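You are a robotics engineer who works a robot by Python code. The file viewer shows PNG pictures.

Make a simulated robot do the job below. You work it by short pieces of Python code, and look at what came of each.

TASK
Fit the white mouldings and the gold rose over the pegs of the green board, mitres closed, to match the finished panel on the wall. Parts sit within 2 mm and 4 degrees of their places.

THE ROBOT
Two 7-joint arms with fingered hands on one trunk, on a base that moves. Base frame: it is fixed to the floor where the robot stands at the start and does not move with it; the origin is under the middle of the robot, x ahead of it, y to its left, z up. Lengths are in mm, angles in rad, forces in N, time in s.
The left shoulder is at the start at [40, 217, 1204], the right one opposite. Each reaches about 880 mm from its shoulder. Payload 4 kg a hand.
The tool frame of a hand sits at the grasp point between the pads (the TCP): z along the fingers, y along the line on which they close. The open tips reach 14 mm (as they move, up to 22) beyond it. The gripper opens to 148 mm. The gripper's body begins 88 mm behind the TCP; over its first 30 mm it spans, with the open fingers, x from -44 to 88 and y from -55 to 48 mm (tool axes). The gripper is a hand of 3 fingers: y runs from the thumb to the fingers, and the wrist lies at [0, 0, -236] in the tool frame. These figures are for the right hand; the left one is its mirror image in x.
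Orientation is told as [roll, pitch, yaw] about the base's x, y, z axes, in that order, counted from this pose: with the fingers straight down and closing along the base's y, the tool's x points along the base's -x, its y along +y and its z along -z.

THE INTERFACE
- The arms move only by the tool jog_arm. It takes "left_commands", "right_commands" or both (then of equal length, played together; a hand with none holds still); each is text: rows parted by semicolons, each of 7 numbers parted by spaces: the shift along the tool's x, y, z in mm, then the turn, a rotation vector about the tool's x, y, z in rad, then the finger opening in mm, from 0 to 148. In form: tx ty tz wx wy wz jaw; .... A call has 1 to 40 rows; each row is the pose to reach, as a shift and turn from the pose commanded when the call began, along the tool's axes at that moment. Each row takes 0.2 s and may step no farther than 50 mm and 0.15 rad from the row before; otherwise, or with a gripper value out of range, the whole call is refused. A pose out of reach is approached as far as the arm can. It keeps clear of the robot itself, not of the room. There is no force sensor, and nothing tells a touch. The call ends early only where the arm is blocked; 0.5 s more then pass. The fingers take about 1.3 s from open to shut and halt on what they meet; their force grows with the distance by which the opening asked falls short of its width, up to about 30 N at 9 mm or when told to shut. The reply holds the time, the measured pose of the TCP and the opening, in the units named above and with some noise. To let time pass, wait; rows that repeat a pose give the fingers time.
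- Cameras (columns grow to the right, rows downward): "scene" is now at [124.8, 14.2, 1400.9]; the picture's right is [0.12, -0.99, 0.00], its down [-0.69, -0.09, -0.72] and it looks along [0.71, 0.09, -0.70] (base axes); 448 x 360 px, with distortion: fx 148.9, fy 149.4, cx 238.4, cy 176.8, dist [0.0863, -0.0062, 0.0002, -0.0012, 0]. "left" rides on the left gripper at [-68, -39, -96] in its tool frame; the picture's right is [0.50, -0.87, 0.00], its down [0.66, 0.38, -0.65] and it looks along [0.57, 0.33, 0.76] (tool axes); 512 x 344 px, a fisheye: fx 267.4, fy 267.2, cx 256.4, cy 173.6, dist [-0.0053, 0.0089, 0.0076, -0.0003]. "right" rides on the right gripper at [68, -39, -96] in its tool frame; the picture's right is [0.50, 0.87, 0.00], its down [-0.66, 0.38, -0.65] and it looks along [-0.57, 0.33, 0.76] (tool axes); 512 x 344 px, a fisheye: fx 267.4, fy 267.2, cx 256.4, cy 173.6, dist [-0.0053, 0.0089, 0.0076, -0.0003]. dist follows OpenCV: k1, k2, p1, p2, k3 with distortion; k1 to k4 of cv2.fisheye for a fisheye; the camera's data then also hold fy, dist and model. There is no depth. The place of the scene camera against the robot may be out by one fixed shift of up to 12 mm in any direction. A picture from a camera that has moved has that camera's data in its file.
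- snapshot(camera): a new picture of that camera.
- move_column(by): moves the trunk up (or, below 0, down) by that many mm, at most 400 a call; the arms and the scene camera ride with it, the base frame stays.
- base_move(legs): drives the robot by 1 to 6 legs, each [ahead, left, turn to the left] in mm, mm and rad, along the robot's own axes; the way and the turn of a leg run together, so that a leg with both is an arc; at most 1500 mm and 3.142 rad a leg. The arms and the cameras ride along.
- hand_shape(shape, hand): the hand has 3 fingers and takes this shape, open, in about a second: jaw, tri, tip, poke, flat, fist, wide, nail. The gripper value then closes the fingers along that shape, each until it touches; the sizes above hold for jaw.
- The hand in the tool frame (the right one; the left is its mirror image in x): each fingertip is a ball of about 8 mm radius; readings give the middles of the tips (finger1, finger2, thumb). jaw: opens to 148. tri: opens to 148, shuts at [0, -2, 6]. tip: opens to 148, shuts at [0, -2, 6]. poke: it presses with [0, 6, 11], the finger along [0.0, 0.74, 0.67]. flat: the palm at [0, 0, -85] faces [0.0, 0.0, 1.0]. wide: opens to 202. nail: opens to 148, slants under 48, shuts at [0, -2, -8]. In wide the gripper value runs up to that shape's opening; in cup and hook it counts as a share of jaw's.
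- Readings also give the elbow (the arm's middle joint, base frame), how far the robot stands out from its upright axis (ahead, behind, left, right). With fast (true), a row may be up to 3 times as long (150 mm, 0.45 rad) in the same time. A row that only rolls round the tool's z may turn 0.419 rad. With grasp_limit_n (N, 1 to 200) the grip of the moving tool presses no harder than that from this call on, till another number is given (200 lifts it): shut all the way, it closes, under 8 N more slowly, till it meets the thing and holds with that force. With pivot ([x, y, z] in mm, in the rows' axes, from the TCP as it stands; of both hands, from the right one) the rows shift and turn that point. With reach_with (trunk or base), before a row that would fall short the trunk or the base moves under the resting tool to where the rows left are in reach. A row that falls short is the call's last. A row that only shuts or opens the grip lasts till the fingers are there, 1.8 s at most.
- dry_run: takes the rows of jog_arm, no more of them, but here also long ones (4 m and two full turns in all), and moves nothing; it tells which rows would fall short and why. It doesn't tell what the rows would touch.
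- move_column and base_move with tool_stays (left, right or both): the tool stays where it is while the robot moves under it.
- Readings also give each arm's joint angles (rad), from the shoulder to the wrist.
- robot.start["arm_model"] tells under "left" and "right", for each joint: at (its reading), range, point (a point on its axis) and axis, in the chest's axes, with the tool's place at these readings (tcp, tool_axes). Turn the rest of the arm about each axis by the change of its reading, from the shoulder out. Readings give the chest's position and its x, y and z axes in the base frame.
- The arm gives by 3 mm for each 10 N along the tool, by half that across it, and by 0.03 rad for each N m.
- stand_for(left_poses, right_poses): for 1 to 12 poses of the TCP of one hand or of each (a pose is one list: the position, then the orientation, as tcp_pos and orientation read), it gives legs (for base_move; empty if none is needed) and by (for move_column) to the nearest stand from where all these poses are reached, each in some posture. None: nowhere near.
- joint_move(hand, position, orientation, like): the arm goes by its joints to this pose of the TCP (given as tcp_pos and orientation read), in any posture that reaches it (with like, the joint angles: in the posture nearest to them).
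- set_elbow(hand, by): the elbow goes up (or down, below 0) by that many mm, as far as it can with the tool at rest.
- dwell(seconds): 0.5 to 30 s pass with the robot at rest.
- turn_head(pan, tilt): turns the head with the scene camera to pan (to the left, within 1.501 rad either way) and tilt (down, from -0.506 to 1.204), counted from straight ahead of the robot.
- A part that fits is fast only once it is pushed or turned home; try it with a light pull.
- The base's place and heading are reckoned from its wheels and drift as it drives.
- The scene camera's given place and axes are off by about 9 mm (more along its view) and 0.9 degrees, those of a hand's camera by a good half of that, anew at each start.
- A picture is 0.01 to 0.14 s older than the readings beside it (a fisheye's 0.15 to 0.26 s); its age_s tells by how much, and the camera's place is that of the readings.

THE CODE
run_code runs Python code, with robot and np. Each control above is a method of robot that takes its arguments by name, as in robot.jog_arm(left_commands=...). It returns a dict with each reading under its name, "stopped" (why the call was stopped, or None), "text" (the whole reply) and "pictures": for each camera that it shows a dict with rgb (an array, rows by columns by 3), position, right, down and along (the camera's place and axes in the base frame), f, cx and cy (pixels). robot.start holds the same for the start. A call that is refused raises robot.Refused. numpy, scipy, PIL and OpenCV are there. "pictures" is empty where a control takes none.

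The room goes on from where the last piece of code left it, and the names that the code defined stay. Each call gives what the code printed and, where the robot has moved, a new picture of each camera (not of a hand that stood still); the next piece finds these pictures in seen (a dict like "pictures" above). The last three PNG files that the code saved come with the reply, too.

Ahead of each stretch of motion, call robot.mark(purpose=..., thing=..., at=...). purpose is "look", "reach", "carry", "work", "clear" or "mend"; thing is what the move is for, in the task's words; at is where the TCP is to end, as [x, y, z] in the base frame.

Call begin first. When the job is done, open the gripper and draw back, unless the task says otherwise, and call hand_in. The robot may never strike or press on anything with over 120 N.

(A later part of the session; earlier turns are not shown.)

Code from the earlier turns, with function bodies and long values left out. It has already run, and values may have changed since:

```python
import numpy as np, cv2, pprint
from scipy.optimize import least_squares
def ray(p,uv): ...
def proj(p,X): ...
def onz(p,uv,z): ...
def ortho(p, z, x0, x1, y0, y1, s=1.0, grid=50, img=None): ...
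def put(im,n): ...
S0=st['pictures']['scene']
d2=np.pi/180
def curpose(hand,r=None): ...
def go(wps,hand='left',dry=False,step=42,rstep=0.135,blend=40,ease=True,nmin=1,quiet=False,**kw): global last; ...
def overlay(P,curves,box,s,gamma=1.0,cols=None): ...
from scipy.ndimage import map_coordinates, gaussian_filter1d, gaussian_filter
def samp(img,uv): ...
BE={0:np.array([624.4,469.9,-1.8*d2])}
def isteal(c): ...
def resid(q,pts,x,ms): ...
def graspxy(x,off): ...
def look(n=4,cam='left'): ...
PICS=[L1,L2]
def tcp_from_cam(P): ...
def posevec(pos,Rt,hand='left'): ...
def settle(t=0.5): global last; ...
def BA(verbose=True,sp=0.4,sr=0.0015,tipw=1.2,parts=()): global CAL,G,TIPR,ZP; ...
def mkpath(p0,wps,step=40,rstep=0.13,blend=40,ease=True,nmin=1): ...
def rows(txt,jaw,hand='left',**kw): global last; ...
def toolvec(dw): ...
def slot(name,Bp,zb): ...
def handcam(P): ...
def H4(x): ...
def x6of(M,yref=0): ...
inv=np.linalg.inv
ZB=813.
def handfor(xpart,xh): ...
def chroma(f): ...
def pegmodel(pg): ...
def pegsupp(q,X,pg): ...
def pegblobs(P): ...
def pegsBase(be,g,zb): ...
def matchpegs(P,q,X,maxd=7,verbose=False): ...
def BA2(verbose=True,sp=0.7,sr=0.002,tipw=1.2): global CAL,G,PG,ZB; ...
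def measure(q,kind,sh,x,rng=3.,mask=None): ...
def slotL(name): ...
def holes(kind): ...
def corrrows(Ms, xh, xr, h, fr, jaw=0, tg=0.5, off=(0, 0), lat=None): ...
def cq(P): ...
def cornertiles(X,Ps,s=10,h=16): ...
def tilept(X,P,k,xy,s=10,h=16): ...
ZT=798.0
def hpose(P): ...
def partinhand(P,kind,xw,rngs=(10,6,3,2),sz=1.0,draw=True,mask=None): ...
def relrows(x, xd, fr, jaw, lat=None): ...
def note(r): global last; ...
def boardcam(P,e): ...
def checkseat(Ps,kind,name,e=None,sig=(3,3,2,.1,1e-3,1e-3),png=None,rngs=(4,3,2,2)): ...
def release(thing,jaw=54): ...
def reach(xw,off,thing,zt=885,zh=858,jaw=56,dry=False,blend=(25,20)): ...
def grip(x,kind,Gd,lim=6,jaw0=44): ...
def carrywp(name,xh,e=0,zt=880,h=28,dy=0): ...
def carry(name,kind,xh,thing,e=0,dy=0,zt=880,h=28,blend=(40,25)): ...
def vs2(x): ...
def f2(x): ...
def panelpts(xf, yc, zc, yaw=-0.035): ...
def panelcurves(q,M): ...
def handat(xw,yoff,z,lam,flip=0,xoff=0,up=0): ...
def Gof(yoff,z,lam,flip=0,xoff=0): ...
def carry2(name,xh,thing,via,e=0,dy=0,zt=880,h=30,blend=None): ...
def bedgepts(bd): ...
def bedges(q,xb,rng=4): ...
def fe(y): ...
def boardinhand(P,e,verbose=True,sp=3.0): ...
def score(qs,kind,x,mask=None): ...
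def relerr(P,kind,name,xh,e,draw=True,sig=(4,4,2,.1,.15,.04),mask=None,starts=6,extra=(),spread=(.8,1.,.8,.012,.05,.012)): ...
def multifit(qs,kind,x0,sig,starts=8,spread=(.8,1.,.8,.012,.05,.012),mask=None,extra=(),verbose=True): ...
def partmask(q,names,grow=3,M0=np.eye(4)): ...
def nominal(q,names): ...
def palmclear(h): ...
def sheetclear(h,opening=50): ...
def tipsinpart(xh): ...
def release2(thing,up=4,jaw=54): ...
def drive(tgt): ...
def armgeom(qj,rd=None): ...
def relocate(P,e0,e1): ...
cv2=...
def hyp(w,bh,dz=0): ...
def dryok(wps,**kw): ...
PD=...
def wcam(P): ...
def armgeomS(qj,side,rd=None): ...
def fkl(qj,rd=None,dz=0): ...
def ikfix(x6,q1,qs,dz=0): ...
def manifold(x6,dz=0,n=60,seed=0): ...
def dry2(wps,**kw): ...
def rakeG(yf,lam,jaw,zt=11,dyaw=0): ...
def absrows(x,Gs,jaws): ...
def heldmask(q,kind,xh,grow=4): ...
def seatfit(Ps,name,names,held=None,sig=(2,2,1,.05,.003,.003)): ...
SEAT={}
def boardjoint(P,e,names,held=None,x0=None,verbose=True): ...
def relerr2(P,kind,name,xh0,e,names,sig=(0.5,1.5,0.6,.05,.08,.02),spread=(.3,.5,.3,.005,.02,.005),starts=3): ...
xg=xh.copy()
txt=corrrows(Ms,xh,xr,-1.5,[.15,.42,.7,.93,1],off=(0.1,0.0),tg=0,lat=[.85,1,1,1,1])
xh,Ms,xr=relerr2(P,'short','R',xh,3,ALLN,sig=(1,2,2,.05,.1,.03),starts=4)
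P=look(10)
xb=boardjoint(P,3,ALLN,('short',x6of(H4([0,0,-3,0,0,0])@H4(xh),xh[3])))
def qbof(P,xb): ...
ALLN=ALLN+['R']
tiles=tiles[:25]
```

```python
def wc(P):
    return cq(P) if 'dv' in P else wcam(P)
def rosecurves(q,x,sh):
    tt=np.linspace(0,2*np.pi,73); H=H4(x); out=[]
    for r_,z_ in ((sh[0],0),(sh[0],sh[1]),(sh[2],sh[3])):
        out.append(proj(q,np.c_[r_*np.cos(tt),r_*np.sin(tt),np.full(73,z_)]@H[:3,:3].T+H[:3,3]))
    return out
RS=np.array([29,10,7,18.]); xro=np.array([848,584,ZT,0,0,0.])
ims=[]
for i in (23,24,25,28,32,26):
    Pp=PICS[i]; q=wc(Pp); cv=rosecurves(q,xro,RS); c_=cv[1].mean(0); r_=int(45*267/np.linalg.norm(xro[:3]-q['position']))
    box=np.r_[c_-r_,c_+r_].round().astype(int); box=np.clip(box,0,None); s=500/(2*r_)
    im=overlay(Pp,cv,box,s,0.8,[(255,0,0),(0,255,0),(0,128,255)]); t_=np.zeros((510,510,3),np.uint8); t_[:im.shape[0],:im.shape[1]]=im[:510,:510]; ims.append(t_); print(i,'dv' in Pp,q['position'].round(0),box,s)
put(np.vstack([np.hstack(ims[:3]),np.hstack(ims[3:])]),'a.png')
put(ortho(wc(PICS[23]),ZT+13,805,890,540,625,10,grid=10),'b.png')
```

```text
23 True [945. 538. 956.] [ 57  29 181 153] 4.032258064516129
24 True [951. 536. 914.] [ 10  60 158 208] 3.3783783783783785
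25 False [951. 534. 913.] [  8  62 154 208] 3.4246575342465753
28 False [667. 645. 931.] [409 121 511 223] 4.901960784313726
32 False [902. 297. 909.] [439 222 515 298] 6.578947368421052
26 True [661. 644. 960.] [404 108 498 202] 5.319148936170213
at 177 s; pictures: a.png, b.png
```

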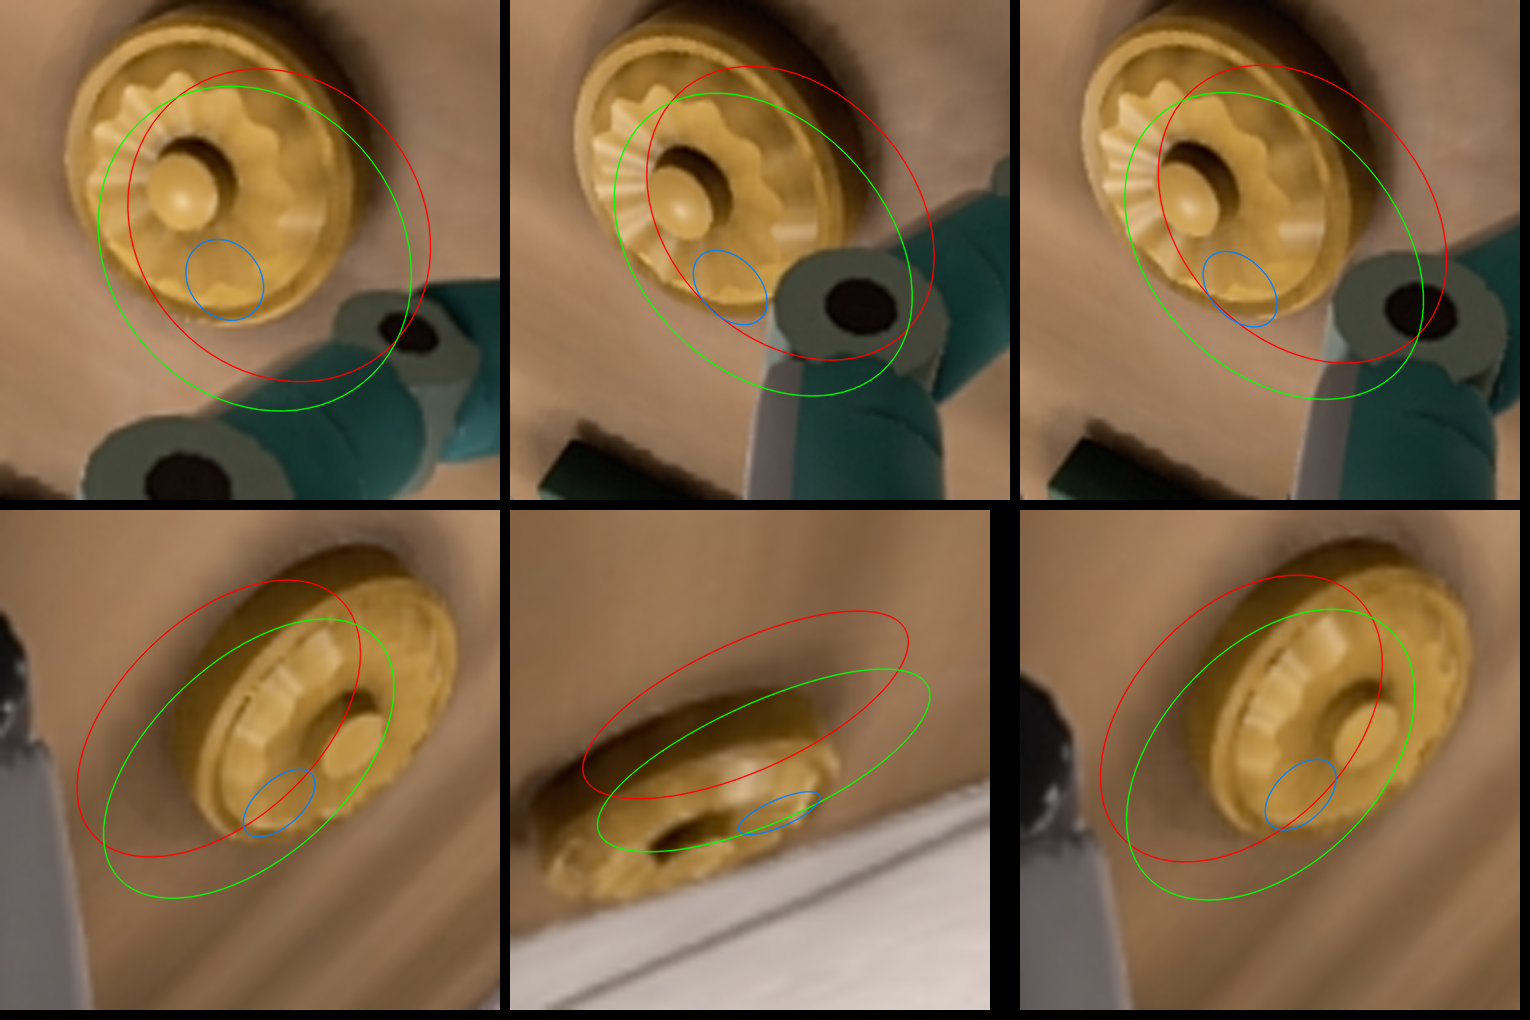

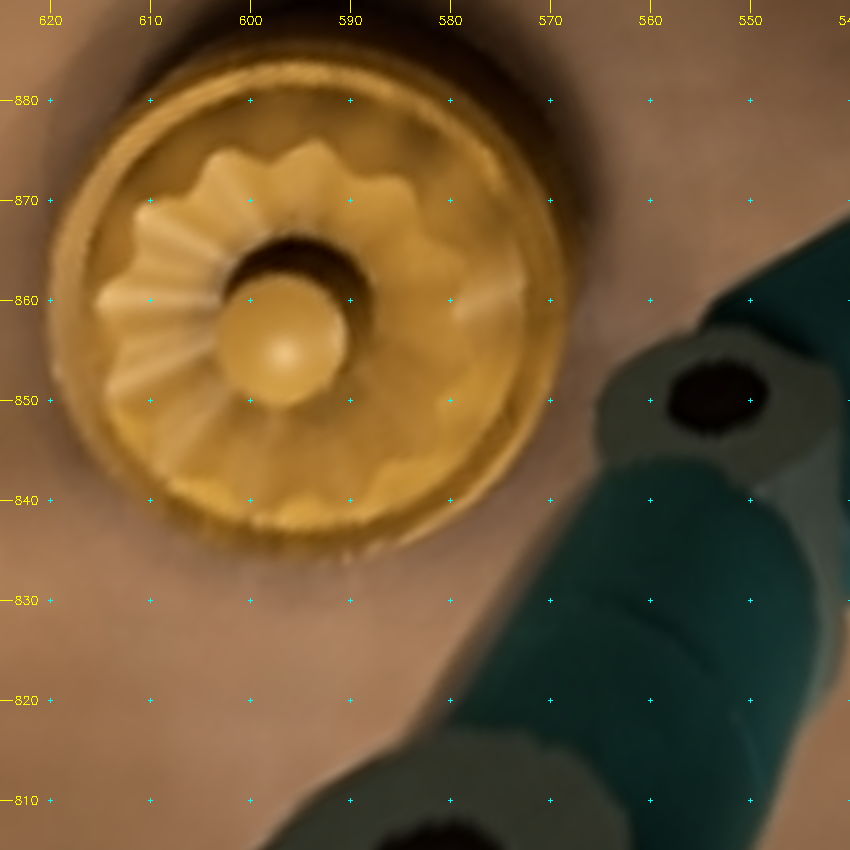

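```python
from scipy.ndimage import gaussian_filter, map_coordinates
NA=72; TA=np.arange(NA)*2*np.pi/NA
def rosepts(sh):
    # R, h rim edge, R rim, boss r, boss h
    c=np.c_[np.cos(TA),np.sin(TA)]
    return np.concatenate([np.c_[sh[0]*c,np.zeros(NA)],np.c_[sh[2]*c,np.full(NA,sh[1])],np.c_[sh[3]*c,np.full(NA,sh[4])]])
def rosemeas(q,x,sh,rg):
    f=q['flt'] if 'flt' in q else q['rgb'].astype(float); H=H4(x); X=rosepts(sh); W=X@H[:3,:3].T+H[:3,3]; uv=proj(q,W); cam=inv(H)[:3,:3]@q['position']+inv(H)[:3,3]
    ts=np.arange(-rg-2,rg+2.01,0.2); out=[]
    for k in range(3):
        for i in range(NA):
            j=k*NA+i; u=uv[j]
            if not(8<u[0]<503 and 8<u[1]<335): continue
            tg=uv[k*NA+(i+1)%NA]-uv[k*NA+(i-1)%NA]; nn=np.array([-tg[1],tg[0]]); nn/=np.linalg.norm(nn); nn*=np.sign(nn@(u-uv[k*NA:(k+1)*NA].mean(0)))
            d=cam-X[j]; fc=(d[0]*np.cos(TA[i])+d[1]*np.sin(TA[i]))/np.linalg.norm(d[:2])
            if k==0 and fc<0.25 or k==1 and fc>-0.1 or k==2 and fc<0.4: continue
            line=u+np.outer(ts,nn); col=samp(f,line)
            gold=(col[:,0]+col[:,1])/2-1.0*col[:,2]*1.9
            if k<2:
                ratio=(col[:,2]+2)/(col[:,0]*.5+col[:,1]*.5+2)
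                if ratio[:4].mean()>0.5: continue
                sg=-ratio if k==0 else gold; thr=0.03 if k==0 else 6
            else: sg=col[:,1]; thr=8
            if isteal(col).sum()>3: continue
            g=-np.gradient(gaussian_filter1d(sg,2))/0.2; g[:8]=0; g[-8:]=0; a=int(np.argmax(g))
            if g[a]<thr or a<=8 or a>=len(ts)-9: continue
            dd=0.5*(g[a-1]-g[a+1])/(g[a-1]-2*g[a]+g[a+1]); out.append((j,line[a]+nn*0.2*dd,nn,1.0,k))
    return out
def rosedraw(q,x,sh,ms,size=600):
    H=H4(x); uv=proj(q,rosepts(sh)@H[:3,:3].T+H[:3,3]); c_=(uv.min(0)+uv.max(0))/2; r_=int(np.ptp(uv,axis=0).max()*0.62)
    box=np.clip(np.r_[c_-r_,c_+r_].round().astype(int),0,None); cv=[np.r_[uv[k*NA:(k+1)*NA],uv[k*NA:k*NA+1]] for k in range(3)]+[m_[1][None] for m_ in ms]
    im=overlay(q,cv,box,size/(2*r_),0.8,[(255,0,0),(0,255,0),(0,128,255)]+[(255,0,255)]*len(ms)); t_=np.zeros((size,size,3),np.uint8); t_[:im.shape[0],:im.shape[1]]=im[:size,:size]; return t_
ids=[23,24,25,26,28]; qs=[wc(PICS[i]) for i in ids]
sh=np.array([26,10,25.5,6.5,19.]); xs=[]
for q,i in zip(qs,ids):
    # start from the gold blob
    xs.append(np.array([860,594.]) if i<26 else np.array([853,570.]))
print([onz(q,np.array([uvb]),ZT+19) for q,uvb in zip(qs,[(57+183/4.03,29+191/4.03),(10+(680-510)/3.378,60+200/3.378),(8+(1188-1020)/3.425,62+198/3.425),(404+(1366-1020)/5.319,108+(735-510)/5.319),(409+355/4.902,121+(745-510)/4.902)])])
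```

```text
[array([[859.98 , 593.996, 817.   ]]), array([[861.287, 593.501, 817.   ]]), array([[861.636, 593.729, 817.   ]]), array([[852.037, 597.945, 817.   ]]), array([[853.842, 598.384, 817.   ]])]
at 177 s; pictures: none, as the robot has not moved
```

```python
xs=np.array([[861.5,593,ZT],[863,592.5,ZT],[863,592.5,ZT],[850,598.5,ZT],[851,599,ZT]]); sh=np.array([26.5,11,26,6.5,21.])
for rg in (7,5,3,2,2):
    MS=[rosemeas(q,np.r_[x_,0,0,0],sh,rg) for q,x_ in zip(qs,xs)]
    def f(y):
        s_=y[:5]; X=y[5:].reshape(-1,3); pts=rosepts(s_)
        return np.r_[np.concatenate([resid(q,pts,np.r_[x_,0,0,0],ms) for q,x_,ms in zip(qs,X,MS)])/(0.2*rg),(X[:,2]-ZT)/1.0,((X[:,:2]-X[:,:2].mean(0))/3).ravel(),(s_[0]-s_[2]-0.5)/0.5]
    s=least_squares(f,np.r_[sh,xs.ravel()],loss='cauchy'); sh=s.x[:5]; xs=s.x[5:].reshape(-1,3)
    print(sh.round(2),[len(a) for a in MS])
print(xs.round(1))
ims=[rosedraw(q,np.r_[x_,0,0,0],sh,ms,500) for q,x_,ms in zip(qs,xs,MS)]; ims.append(ims[0]*0)
put(np.vstack([np.hstack(ims[:3]),np.hstack(ims[3:])]),'a.png')
cand=[]
for i,Pp in enumerate(PICS):
    if Pp.get('e',0)==2: continue
    q=wc(Pp); X=np.array([[1000,389,1015.]]); d=X[0]-q['position']
    if d@q['along']<=0: continue
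    uv=proj(q,X)[0]
    if 0<uv[0]<511 and 0<uv[1]<343: cand.append((round(np.linalg.norm(d)),i,uv.round(0)))
print(sorted(cand,key=lambda t:t[0])[:20])
```

```text
[26.68 11.92 24.08  5.85 15.9 ] [86, 72, 77, 90, 90]
[26.55 11.58 24.52  6.24 15.59] [86, 75, 76, 89, 90]
[26.51 11.36 24.74  6.23 15.58] [87, 73, 73, 89, 90]
[26.53 11.25 24.86  6.29 15.63] [78, 72, 76, 88, 89]
[26.55 11.25 24.86  6.28 15.61] [79, 72, 77, 88, 89]
[[857.8 595.7 797.9]
 [857.6 596.  798. ]
 [858.  596.6 798. ]
 [856.2 596.7 797.4]
 [857.3 597.1 798.3]]
[(332, 76, array([ 53., 343.]))]
at 177 s; pictures: a.png
```

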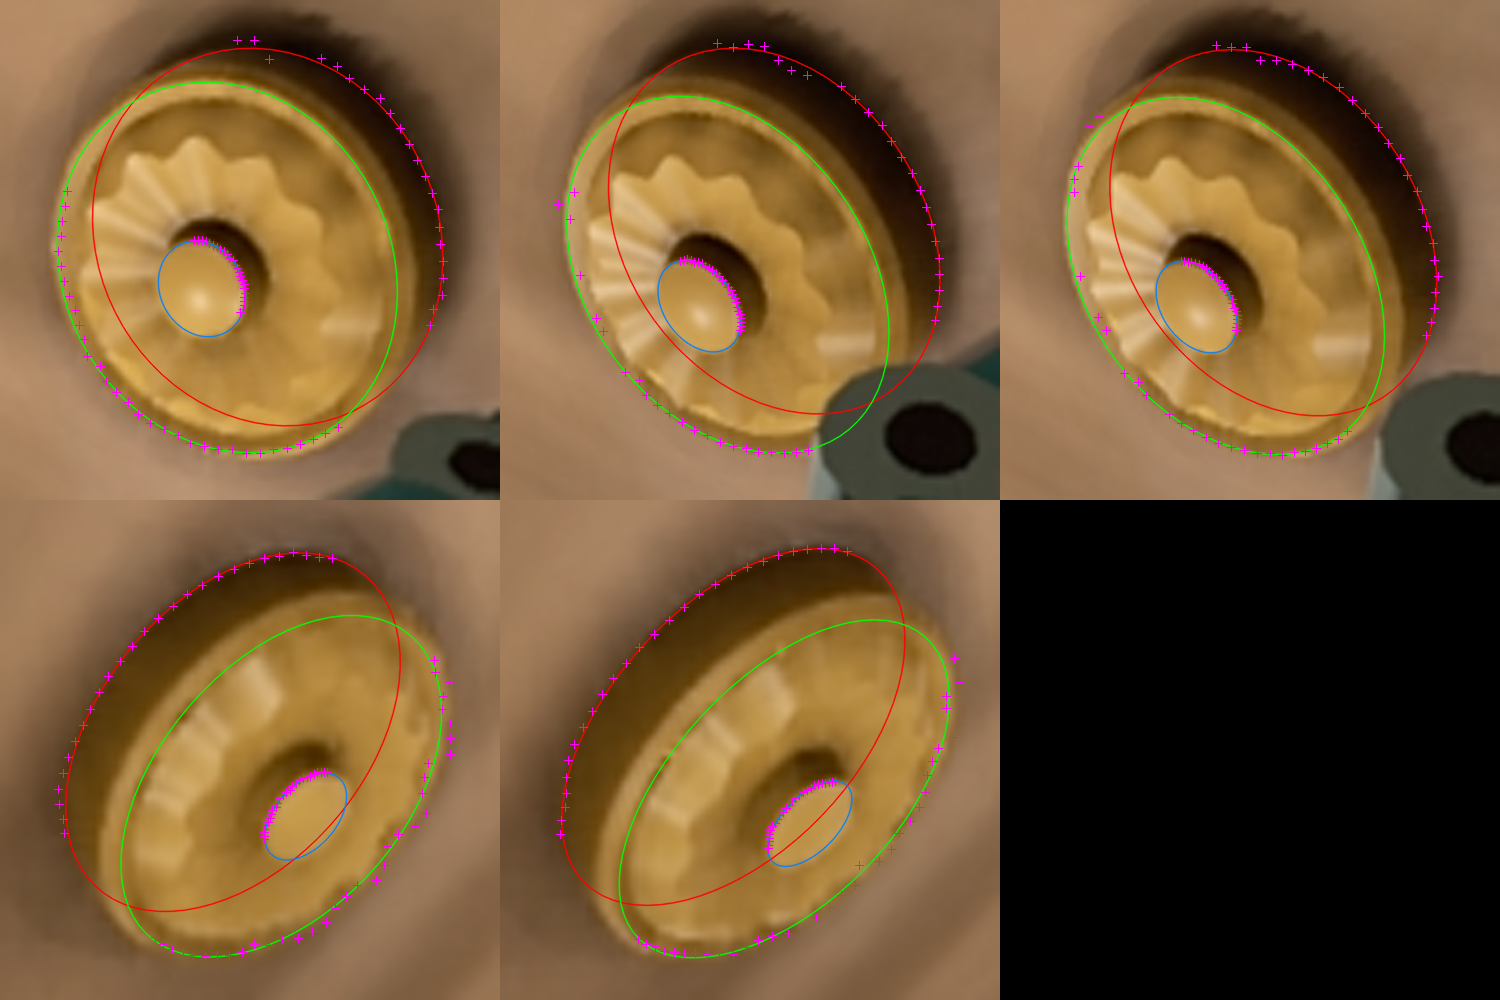

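```python
RS=sh.copy()
def planeview(q,c,ex,ey,half,s):
    g=np.arange(-half,half,1/s); A,B=np.meshgrid(g,-g); X=c+A.reshape(-1,1)*ex+B.reshape(-1,1)*ey
    uv=proj(q,X).astype(np.float32); f=(q['flt'] if 'flt' in q else q['rgb']).astype(np.float32)
    return cv2.remap(f,uv[:,0].reshape(A.shape),uv[:,1].reshape(A.shape),cv2.INTER_CUBIC)
q=wcam(PD); d=ray(q,np.array([[49.,338.]]))[0]; c_=q['position']+d*(1003-q['position'][0])/d[0]; print(c_)
ex=np.array([np.sin(-0.03),-np.cos(-0.03),0]); ey=np.array([0,0,1.])
im=planeview(q,c_,ex,ey,40,10); put(np.clip(im*1.5,0,255).astype(np.uint8),'a.png')
put(np.clip(planeview(q,c_,ex,ey,200,2.5)*1.5,0,255).astype(np.uint8),'b.png')
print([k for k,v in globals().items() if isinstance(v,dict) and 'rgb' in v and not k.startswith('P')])
```

```text
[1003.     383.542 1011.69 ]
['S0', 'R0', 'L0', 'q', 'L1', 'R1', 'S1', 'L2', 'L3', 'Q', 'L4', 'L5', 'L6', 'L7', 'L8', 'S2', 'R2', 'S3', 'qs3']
at 177 s; pictures: a.png, b.png
```

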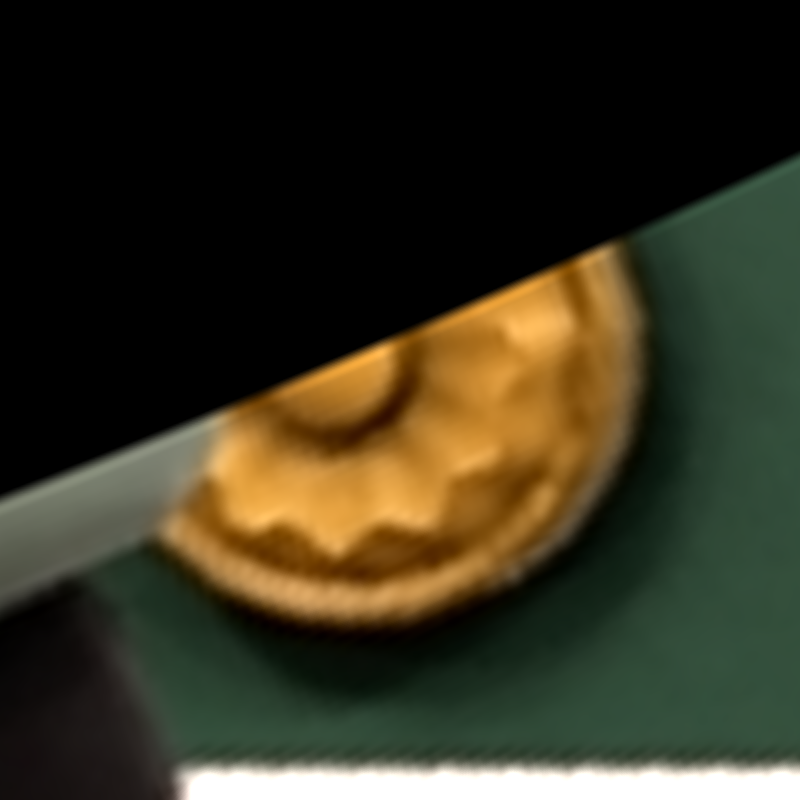

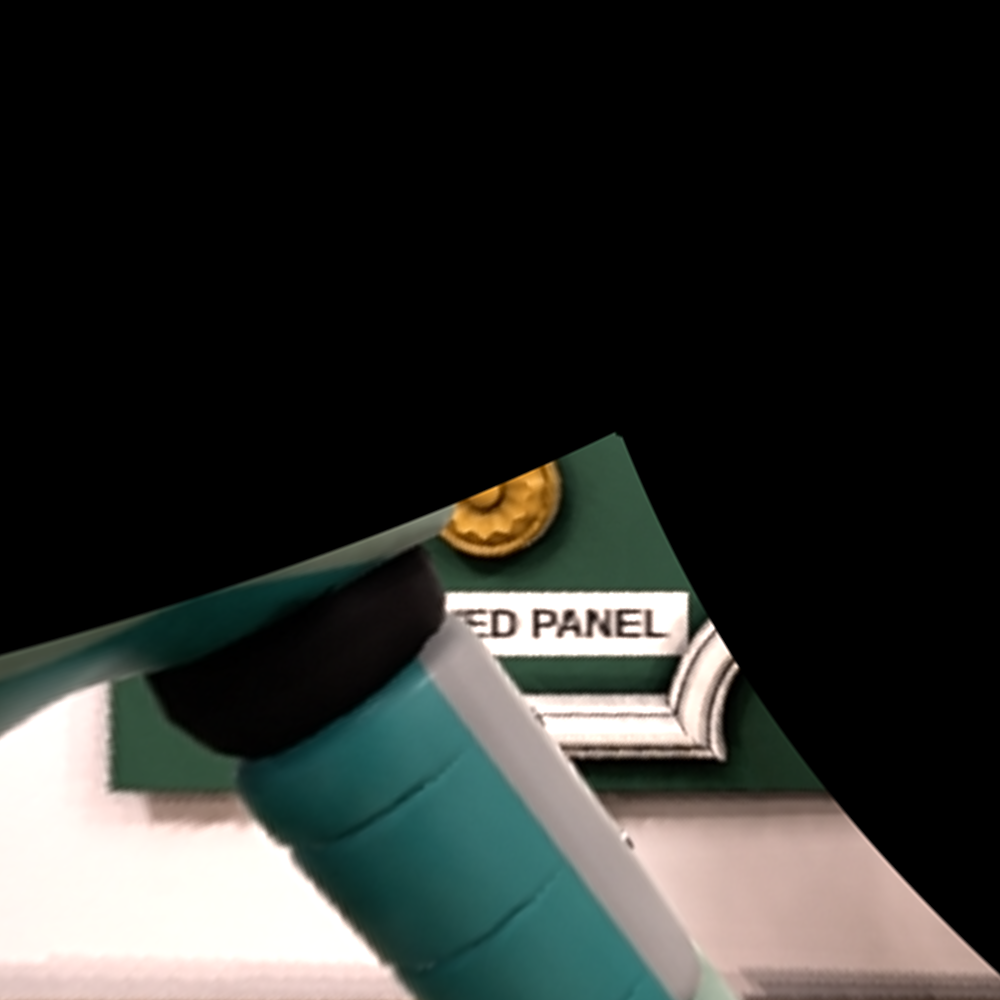

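```python
put(overlay(S0,[],np.array([0,60,260,330]),4,0.9),'a.png')
put(overlay(PICS[26],[],np.array([0,0,512,344]),2.5,0.8),'b.png')
put(overlay(PICS[23],[],np.array([0,0,512,344]),2.5,0.8),'c.png')
print(S0['position'])
```

```text
[ 124.8   14.2 1400.9]
at 177 s; pictures: a.png, b.png, c.png
```

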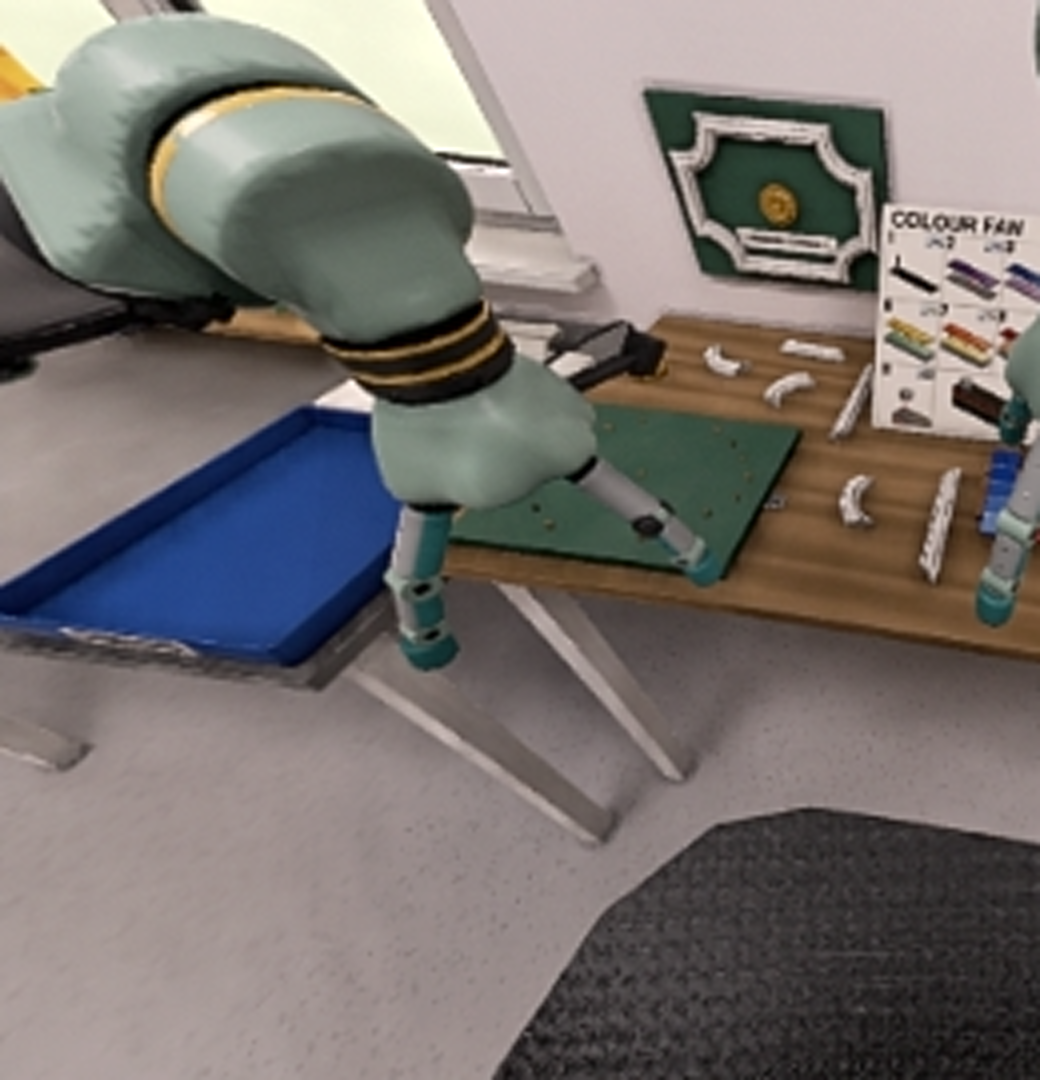

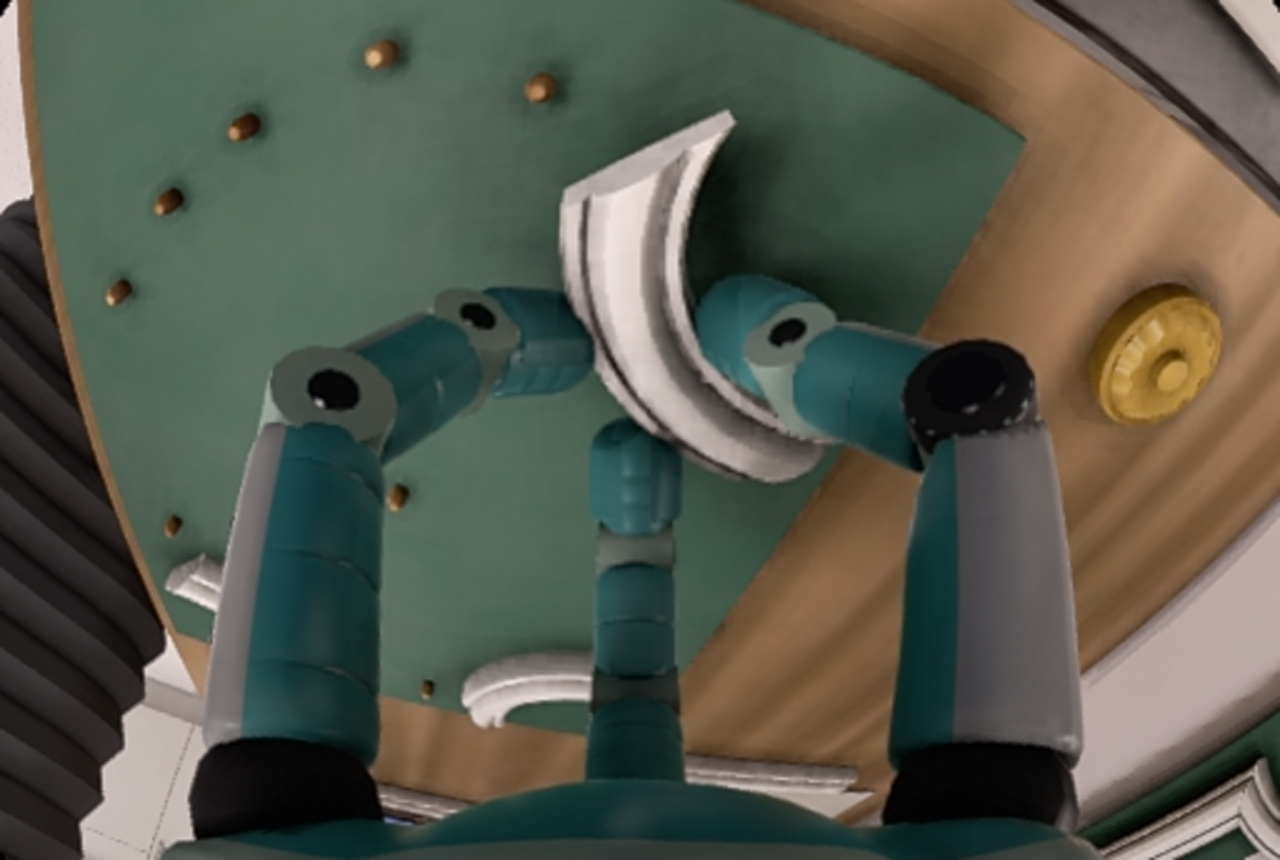

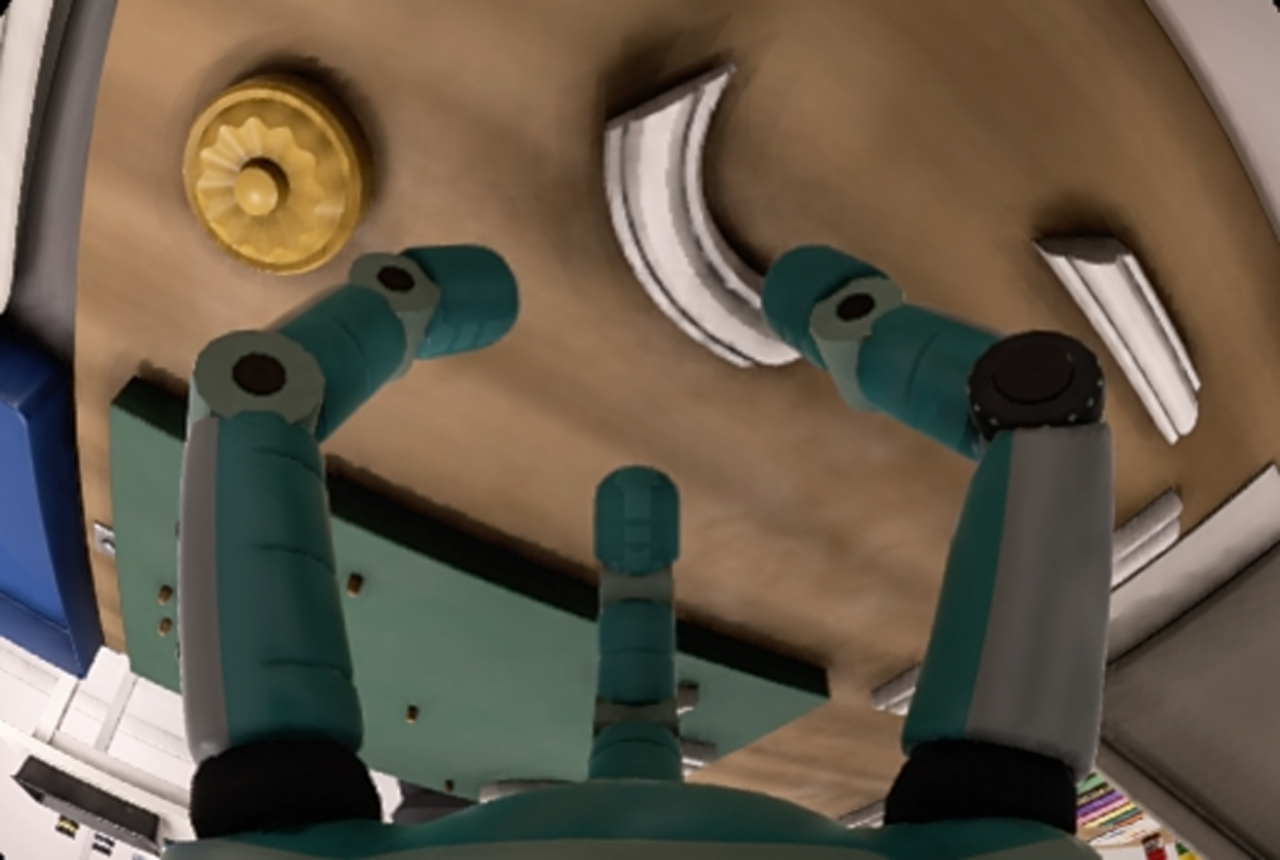

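```python
xro=np.array([856.,596.5,ZT,0,0,0]); c=curpose('left')
wps=[[c[0],c[1],878,c[3],0.01,0,54],[845,585,880,3.11,0,0,76],[856,596,856,3.11,0,0,76]]
kw=dict(blend=[30,30],ease=([0.25,0.6],[0.65,0.3,0.08,0.02]))
ok=dry2(wps,**kw); ok2=dry2(wps+[[858,598,812,3.11,0,0,76]],blend=30); print(ok,ok2)
if ok=='OK' and ok2=='OK':
    robot.mark(purpose='reach',thing='gold rose',at=[856,596,815])
    go(wps,grasp_limit_n=200,**kw); P=look(12);P['e']=3; PO=P
```

```text
OK OK
rows 14 stopped None pose [855.8   597.    855.2     3.113   0.002  -0.005] err [-0.2    1.    -0.8    0.003  0.002 -0.005] w 75.6 
 tips [[-40.1, 22.7, 6.2], [40.4, 23.2, 6.4], [-0.8, -46.5, 5.4]] q [0.394, 1.531, -1.093, 1.059, 2.225, -1.11, -1.206] elbow [616.8, 591.1, 1245.3] chest [200.2, 185.7, 1277.6]
at 181 s; pictures: scene, left
```

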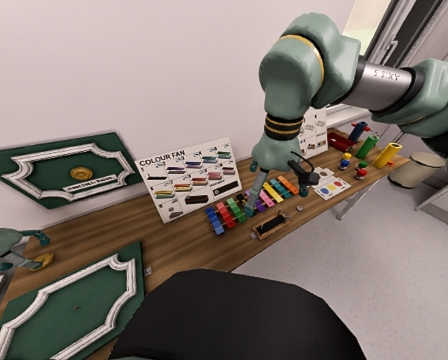

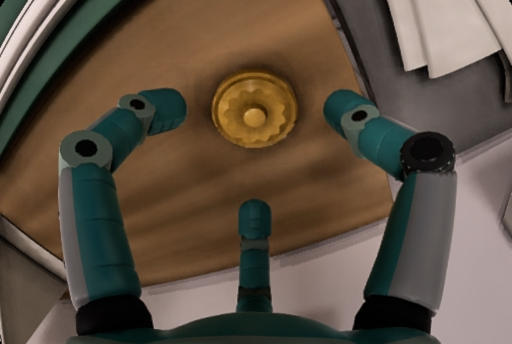

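```python
def rosefit(q,x0,sh,sig=(10,10,1,1e-3,.002,.002),rngs=(7,4,2,2),png='a.png'):
    x=np.array(x0,float); pts=rosepts(sh)
    for rg in rngs:
        ms=rosemeas(q,x,sh,rg)
        s=least_squares(lambda y:np.r_[resid(q,pts,y,ms)/(0.2*rg),(y-x0)/np.array(sig)],x,loss='cauchy',x_scale=[1,1,1,.02,.02,.02]); x=s.x
    r=resid(q,pts,x,ms); print('rose',x[:3].round(2),(x[3:]/d2).round(2),'n',[sum(m_[4]==k for m_ in ms) for k in range(3)],'med',np.median(np.abs(r)).round(2))
    if png: put(rosedraw(q,x,sh,ms,800),png)
    return x
def petals(q,x,zp=14.0,rr=(15.5,20.5),png=None):
    H=H4(x); f=q['flt']; an=np.arange(360)*d2; out=[]
    rs_=np.arange(8,26,0.25); A,Rr=np.meshgrid(an,rs_); X=np.c_[(Rr*np.cos(A)).ravel(),(Rr*np.sin(A)).ravel(),np.full(A.size,zp)]
    im=samp(f,proj(q,X@H[:3,:3].T+H[:3,3])).reshape(len(rs_),360,3)
    if png:
        v=planeview(q,H[:3,:3]@[0,0,zp]+H[:3,3],H[:3,0],H[:3,1],30,14); v=np.clip((v-v.min())/(v.max()-v.min())*255,0,255).astype(np.uint8).copy()
        for a in np.arange(12)*30*d2: cv2.line(v,(int(420+300*np.cos(a)),int(420-300*np.sin(a))),(int(420+400*np.cos(a)),int(420-400*np.sin(a))),(0,255,255),1)
        cv2.circle(v,(420,420),int(18.8*14),(255,0,0),1); put(v,png)
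    return im
h=hpose(PO); x0=x6of(inv(H4(h))@H4(np.r_[xro[:3],h[3],0,0]),0)
x=rosefit(handcam(PO),x0,RS); w=x6of(H4(h)@H4(x),h[3]); print(w.round(2))
im=petals(handcam(PO),x,png='b.png')
```

```text
rose [  0.68   0.11 -56.03] [ 0.   -0.06 -2.02] n [22, 33, 25] med 0.21
[854.59 596.54 799.55   3.11   0.     0.03]
at 181 s; pictures: a.png, b.png
```

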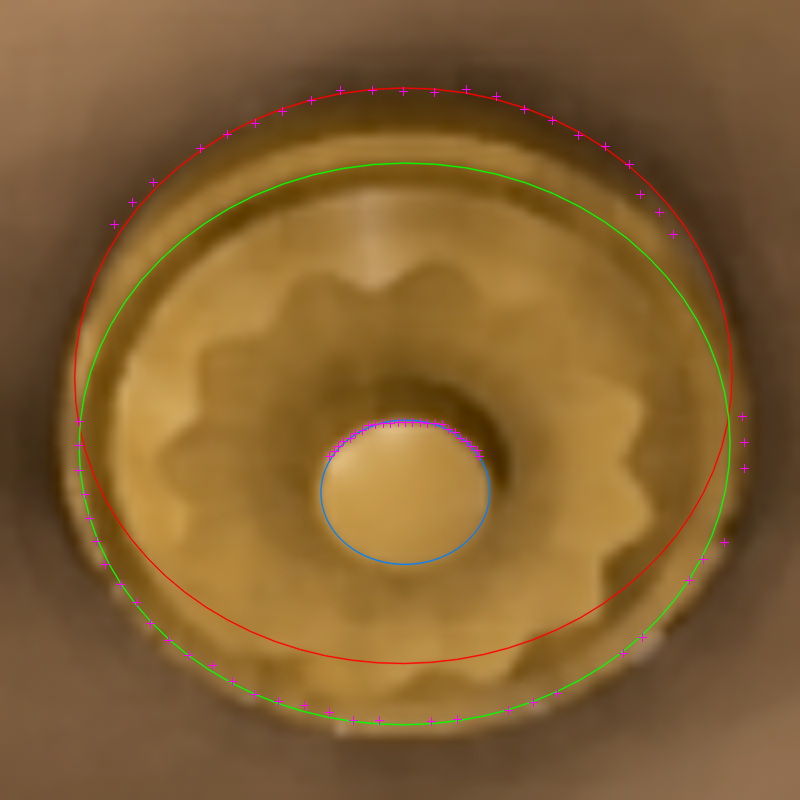

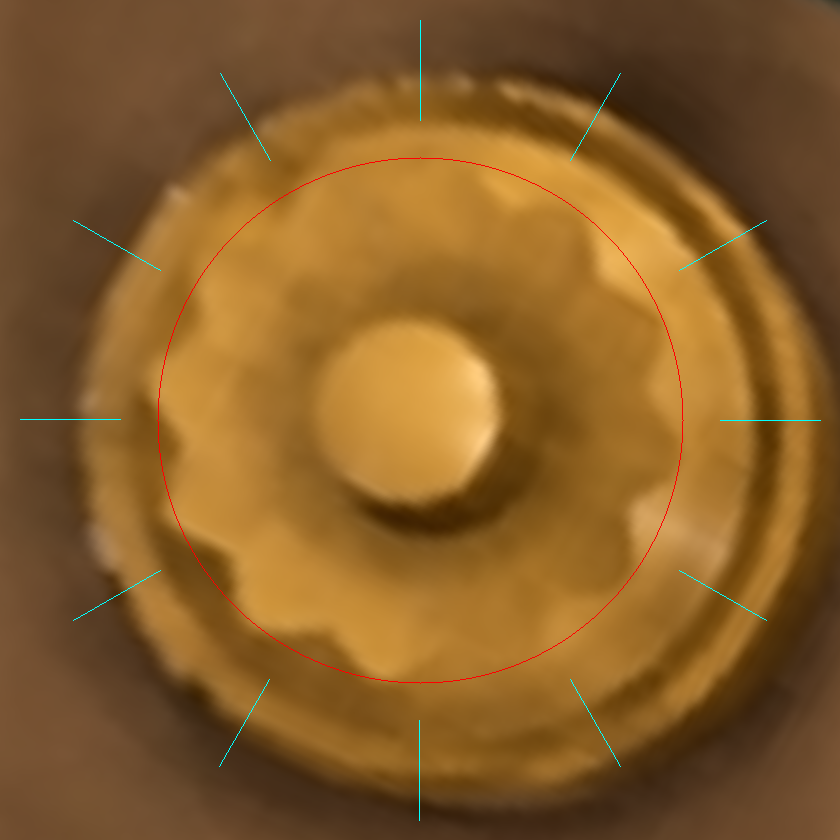

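```python
x=rosefit(handcam(PO),x0,RS,sig=(10,10,1,1e-3,1e-4,1e-4),png=None)
Gd=np.array([0,0,-17.8,x[3],0,0])
txt=relrows(x,Gd,[.12,.4,.72,.92,.99,1],76); print(txt)
rows(txt,76)
P=look(12);P['e']=3; PO2=P
h=hpose(P); x0=x6of(inv(H4(h))@H4(np.r_[xro[:3],h[3],0,0]),0); print(x0)
x=rosefit(handcam(P),x0,RS,sig=(10,10,1,1e-3,1e-4,1e-4)); print(tipsinpart(x))
```

```text
rose [  0.23   0.21 -56.26] [-0.   -0.03 -0.24] n [23, 35, 25] med 0.29
-0.03 0.04 4.62 0.0001 -0.0007 -0.0000 76.0; -0.09 0.12 15.38 0.0003 -0.0023 -0.0000 76.0; -0.15 0.22 27.69 0.0006 -0.0042 -0.0000 76.0; -0.15 0.22 35.38 0.0006 -0.0042 -0.0000 76.0; -0.15 0.22 38.08 0.0006 -0.0042 -0.0000 76.0; -0.15 0.22 38.46 0.0006 -0.0042 -0.0000 76.0
stopped None pose [856.8   596.    817.6     3.114  -0.002   0.   ] w 75.6 tips [[-40.1, 22.7, 6.2], [40.4, 23.2, 6.4], [-0.8, -46.5, 5.4]] t 182.0
[ -0.012  -0.613 -19.52    0.     -0.002  -0.   ]
rose [  1.46  -0.03 -20.05] [-0.   -0.13 -0.02] n [21, 39, 25] med 0.3
[[38.6, 22.7, 13.9], [-41.9, 23.2, 13.7], [-0.7, -46.5, 14.5]]
at 182 s; pictures: scene, left, a.png
```

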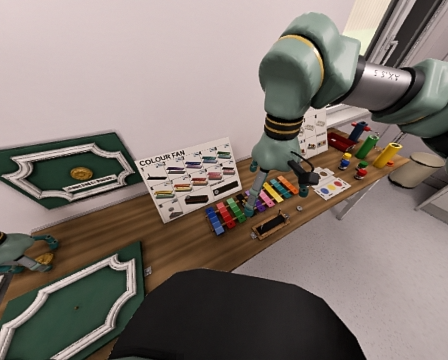

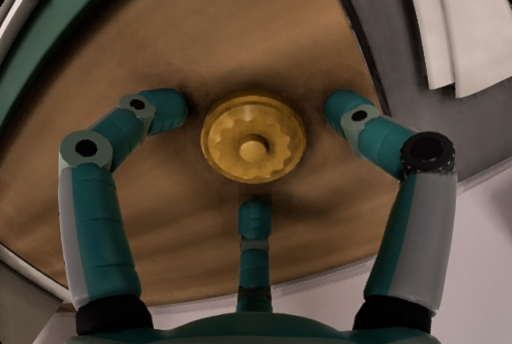

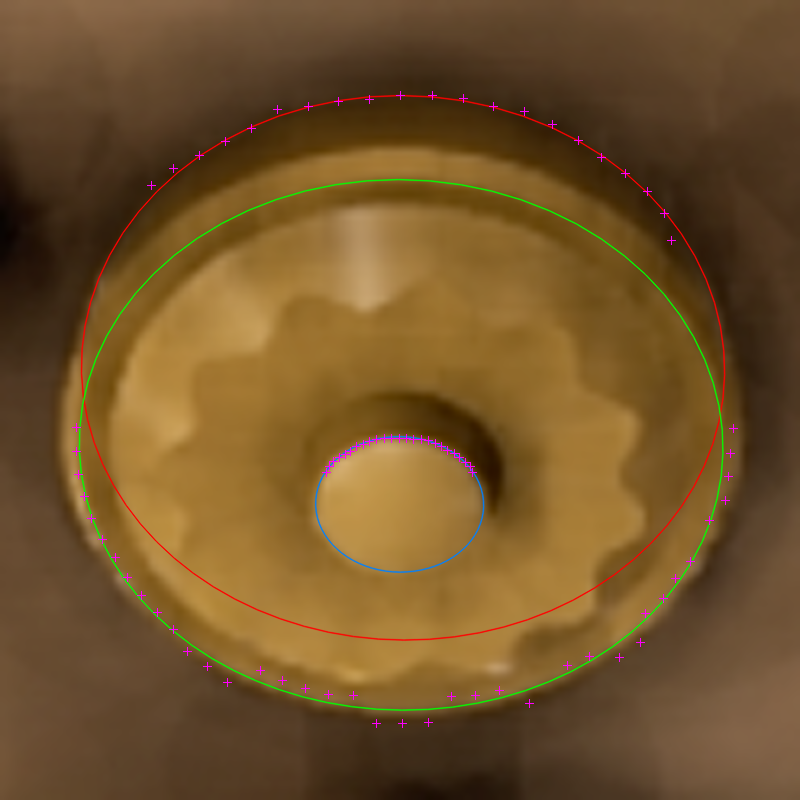

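```python
rows('-0.6 0 1.8 0 0 0 70; -0.8 0 3.2 0 0 0 62; -0.8 0 3.5 0 0 0 0',0,grasp_limit_n=6)
P=look(12);P['e']=3; PO3=P
x=rosefit(handcam(P),np.array([0,0,-16.5,0,0,0.]),RS,sig=(10,10,1,1e-3,1e-4,1e-4)); print(tipsinpart(x), [np.hypot(*t[:2]).round(1) for t in np.array(tipsinpart(x))])
```

```text
stopped None pose [854.7   598.    815.2     3.114  -0.002  -0.001] w 52.1 tips [[-27.6, 16.0, 5.5], [27.0, 15.7, 5.4], [-0.5, -33.1, 4.1]] t 183.5
rose [ -0.42  -1.06 -15.09] [ 0. -0. -0.] n [21, 31, 25] med 0.37
[[28.0, 17.1, 9.6], [-26.6, 16.8, 9.7], [0.9, -32.0, 11.0]] [np.float64(32.8), np.float64(31.5), np.float64(32.0)]
at 183 s; pictures: scene, left, a.png
```

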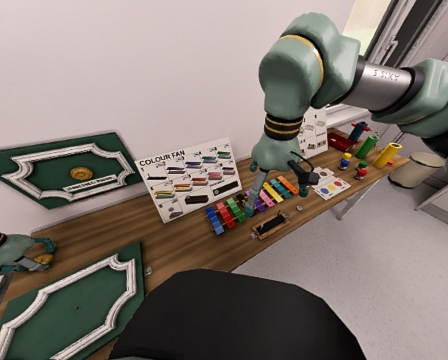

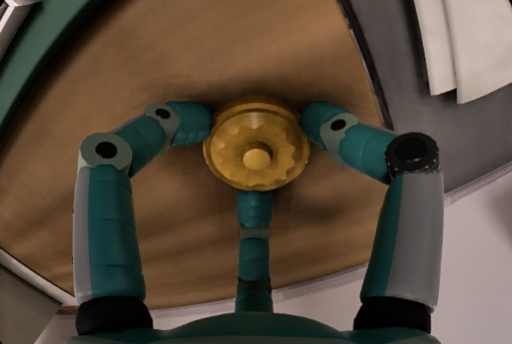

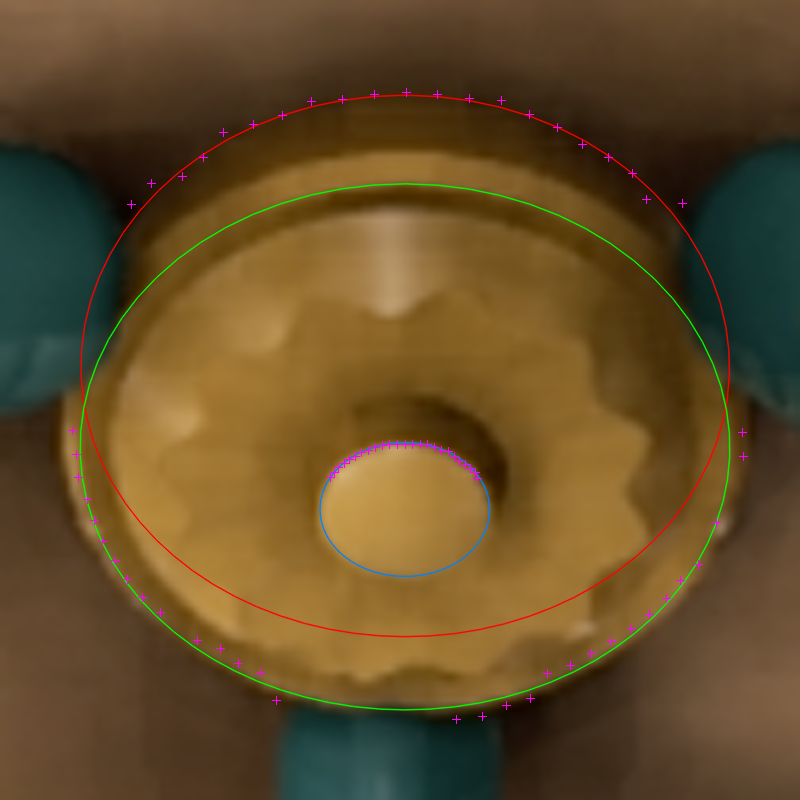

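```python
xg=x.copy(); im=petals(handcam(PO3),x,zp=14.5,png='b.png')
c=curpose('left'); yw=BE[3][2]+np.pi+7.0*d2
tg=x6of(H4([BE[3][0],BE[3][1],ZB+20,yw,0,0])@inv(H4(np.r_[xg[:3],0,0,0])),yw); print(tg)
wps=[[c[0],c[1],872,c[3],0,0,0],[tg[0]+4,tg[1]+2,872,tg[3],0,0,0],np.r_[tg,0]]
kw=dict(blend=[25,20],ease=([0.1,0.3,0.65],[0.65,0.3,0.08,0.02]))
ok=dry2(wps,**kw); print(ok)
if ok=='OK':
    robot.mark(purpose='carry',thing='gold rose',at=[float(tg[0]),float(tg[1]),831])
    go(wps,**kw); P=look(12);P['e']=3; PP=P
    x=rosefit(handcam(P),xg,RS,sig=(3,3,1,1e-3,.02,.02),rngs=(4,2,2))
```

```text
[622.873 475.768 850.337   3.235   0.      0.   ]
OK
rows 13 stopped None pose [622.5   474.7   850.5     3.233  -0.005   0.007] err [-0.373 -1.068  0.163 -0.002 -0.005  0.007] w 52.0 
 tips [[-27.6, 16.0, 5.5], [27.0, 15.7, 5.4], [-0.5, -33.1, 4.1]] q [0.311, 1.785, -1.421, 2.199, 1.086, -0.689, 0.18] elbow [584.5, 613.3, 1330.6] chest [198.3, 183.8, 1280.7]
rose [  1.15  -2.06 -14.36] [ 0.   -1.81 -2.72] n [21, 33, 25] med 0.15
at 187 s; pictures: scene, left, b.png, a.png
```

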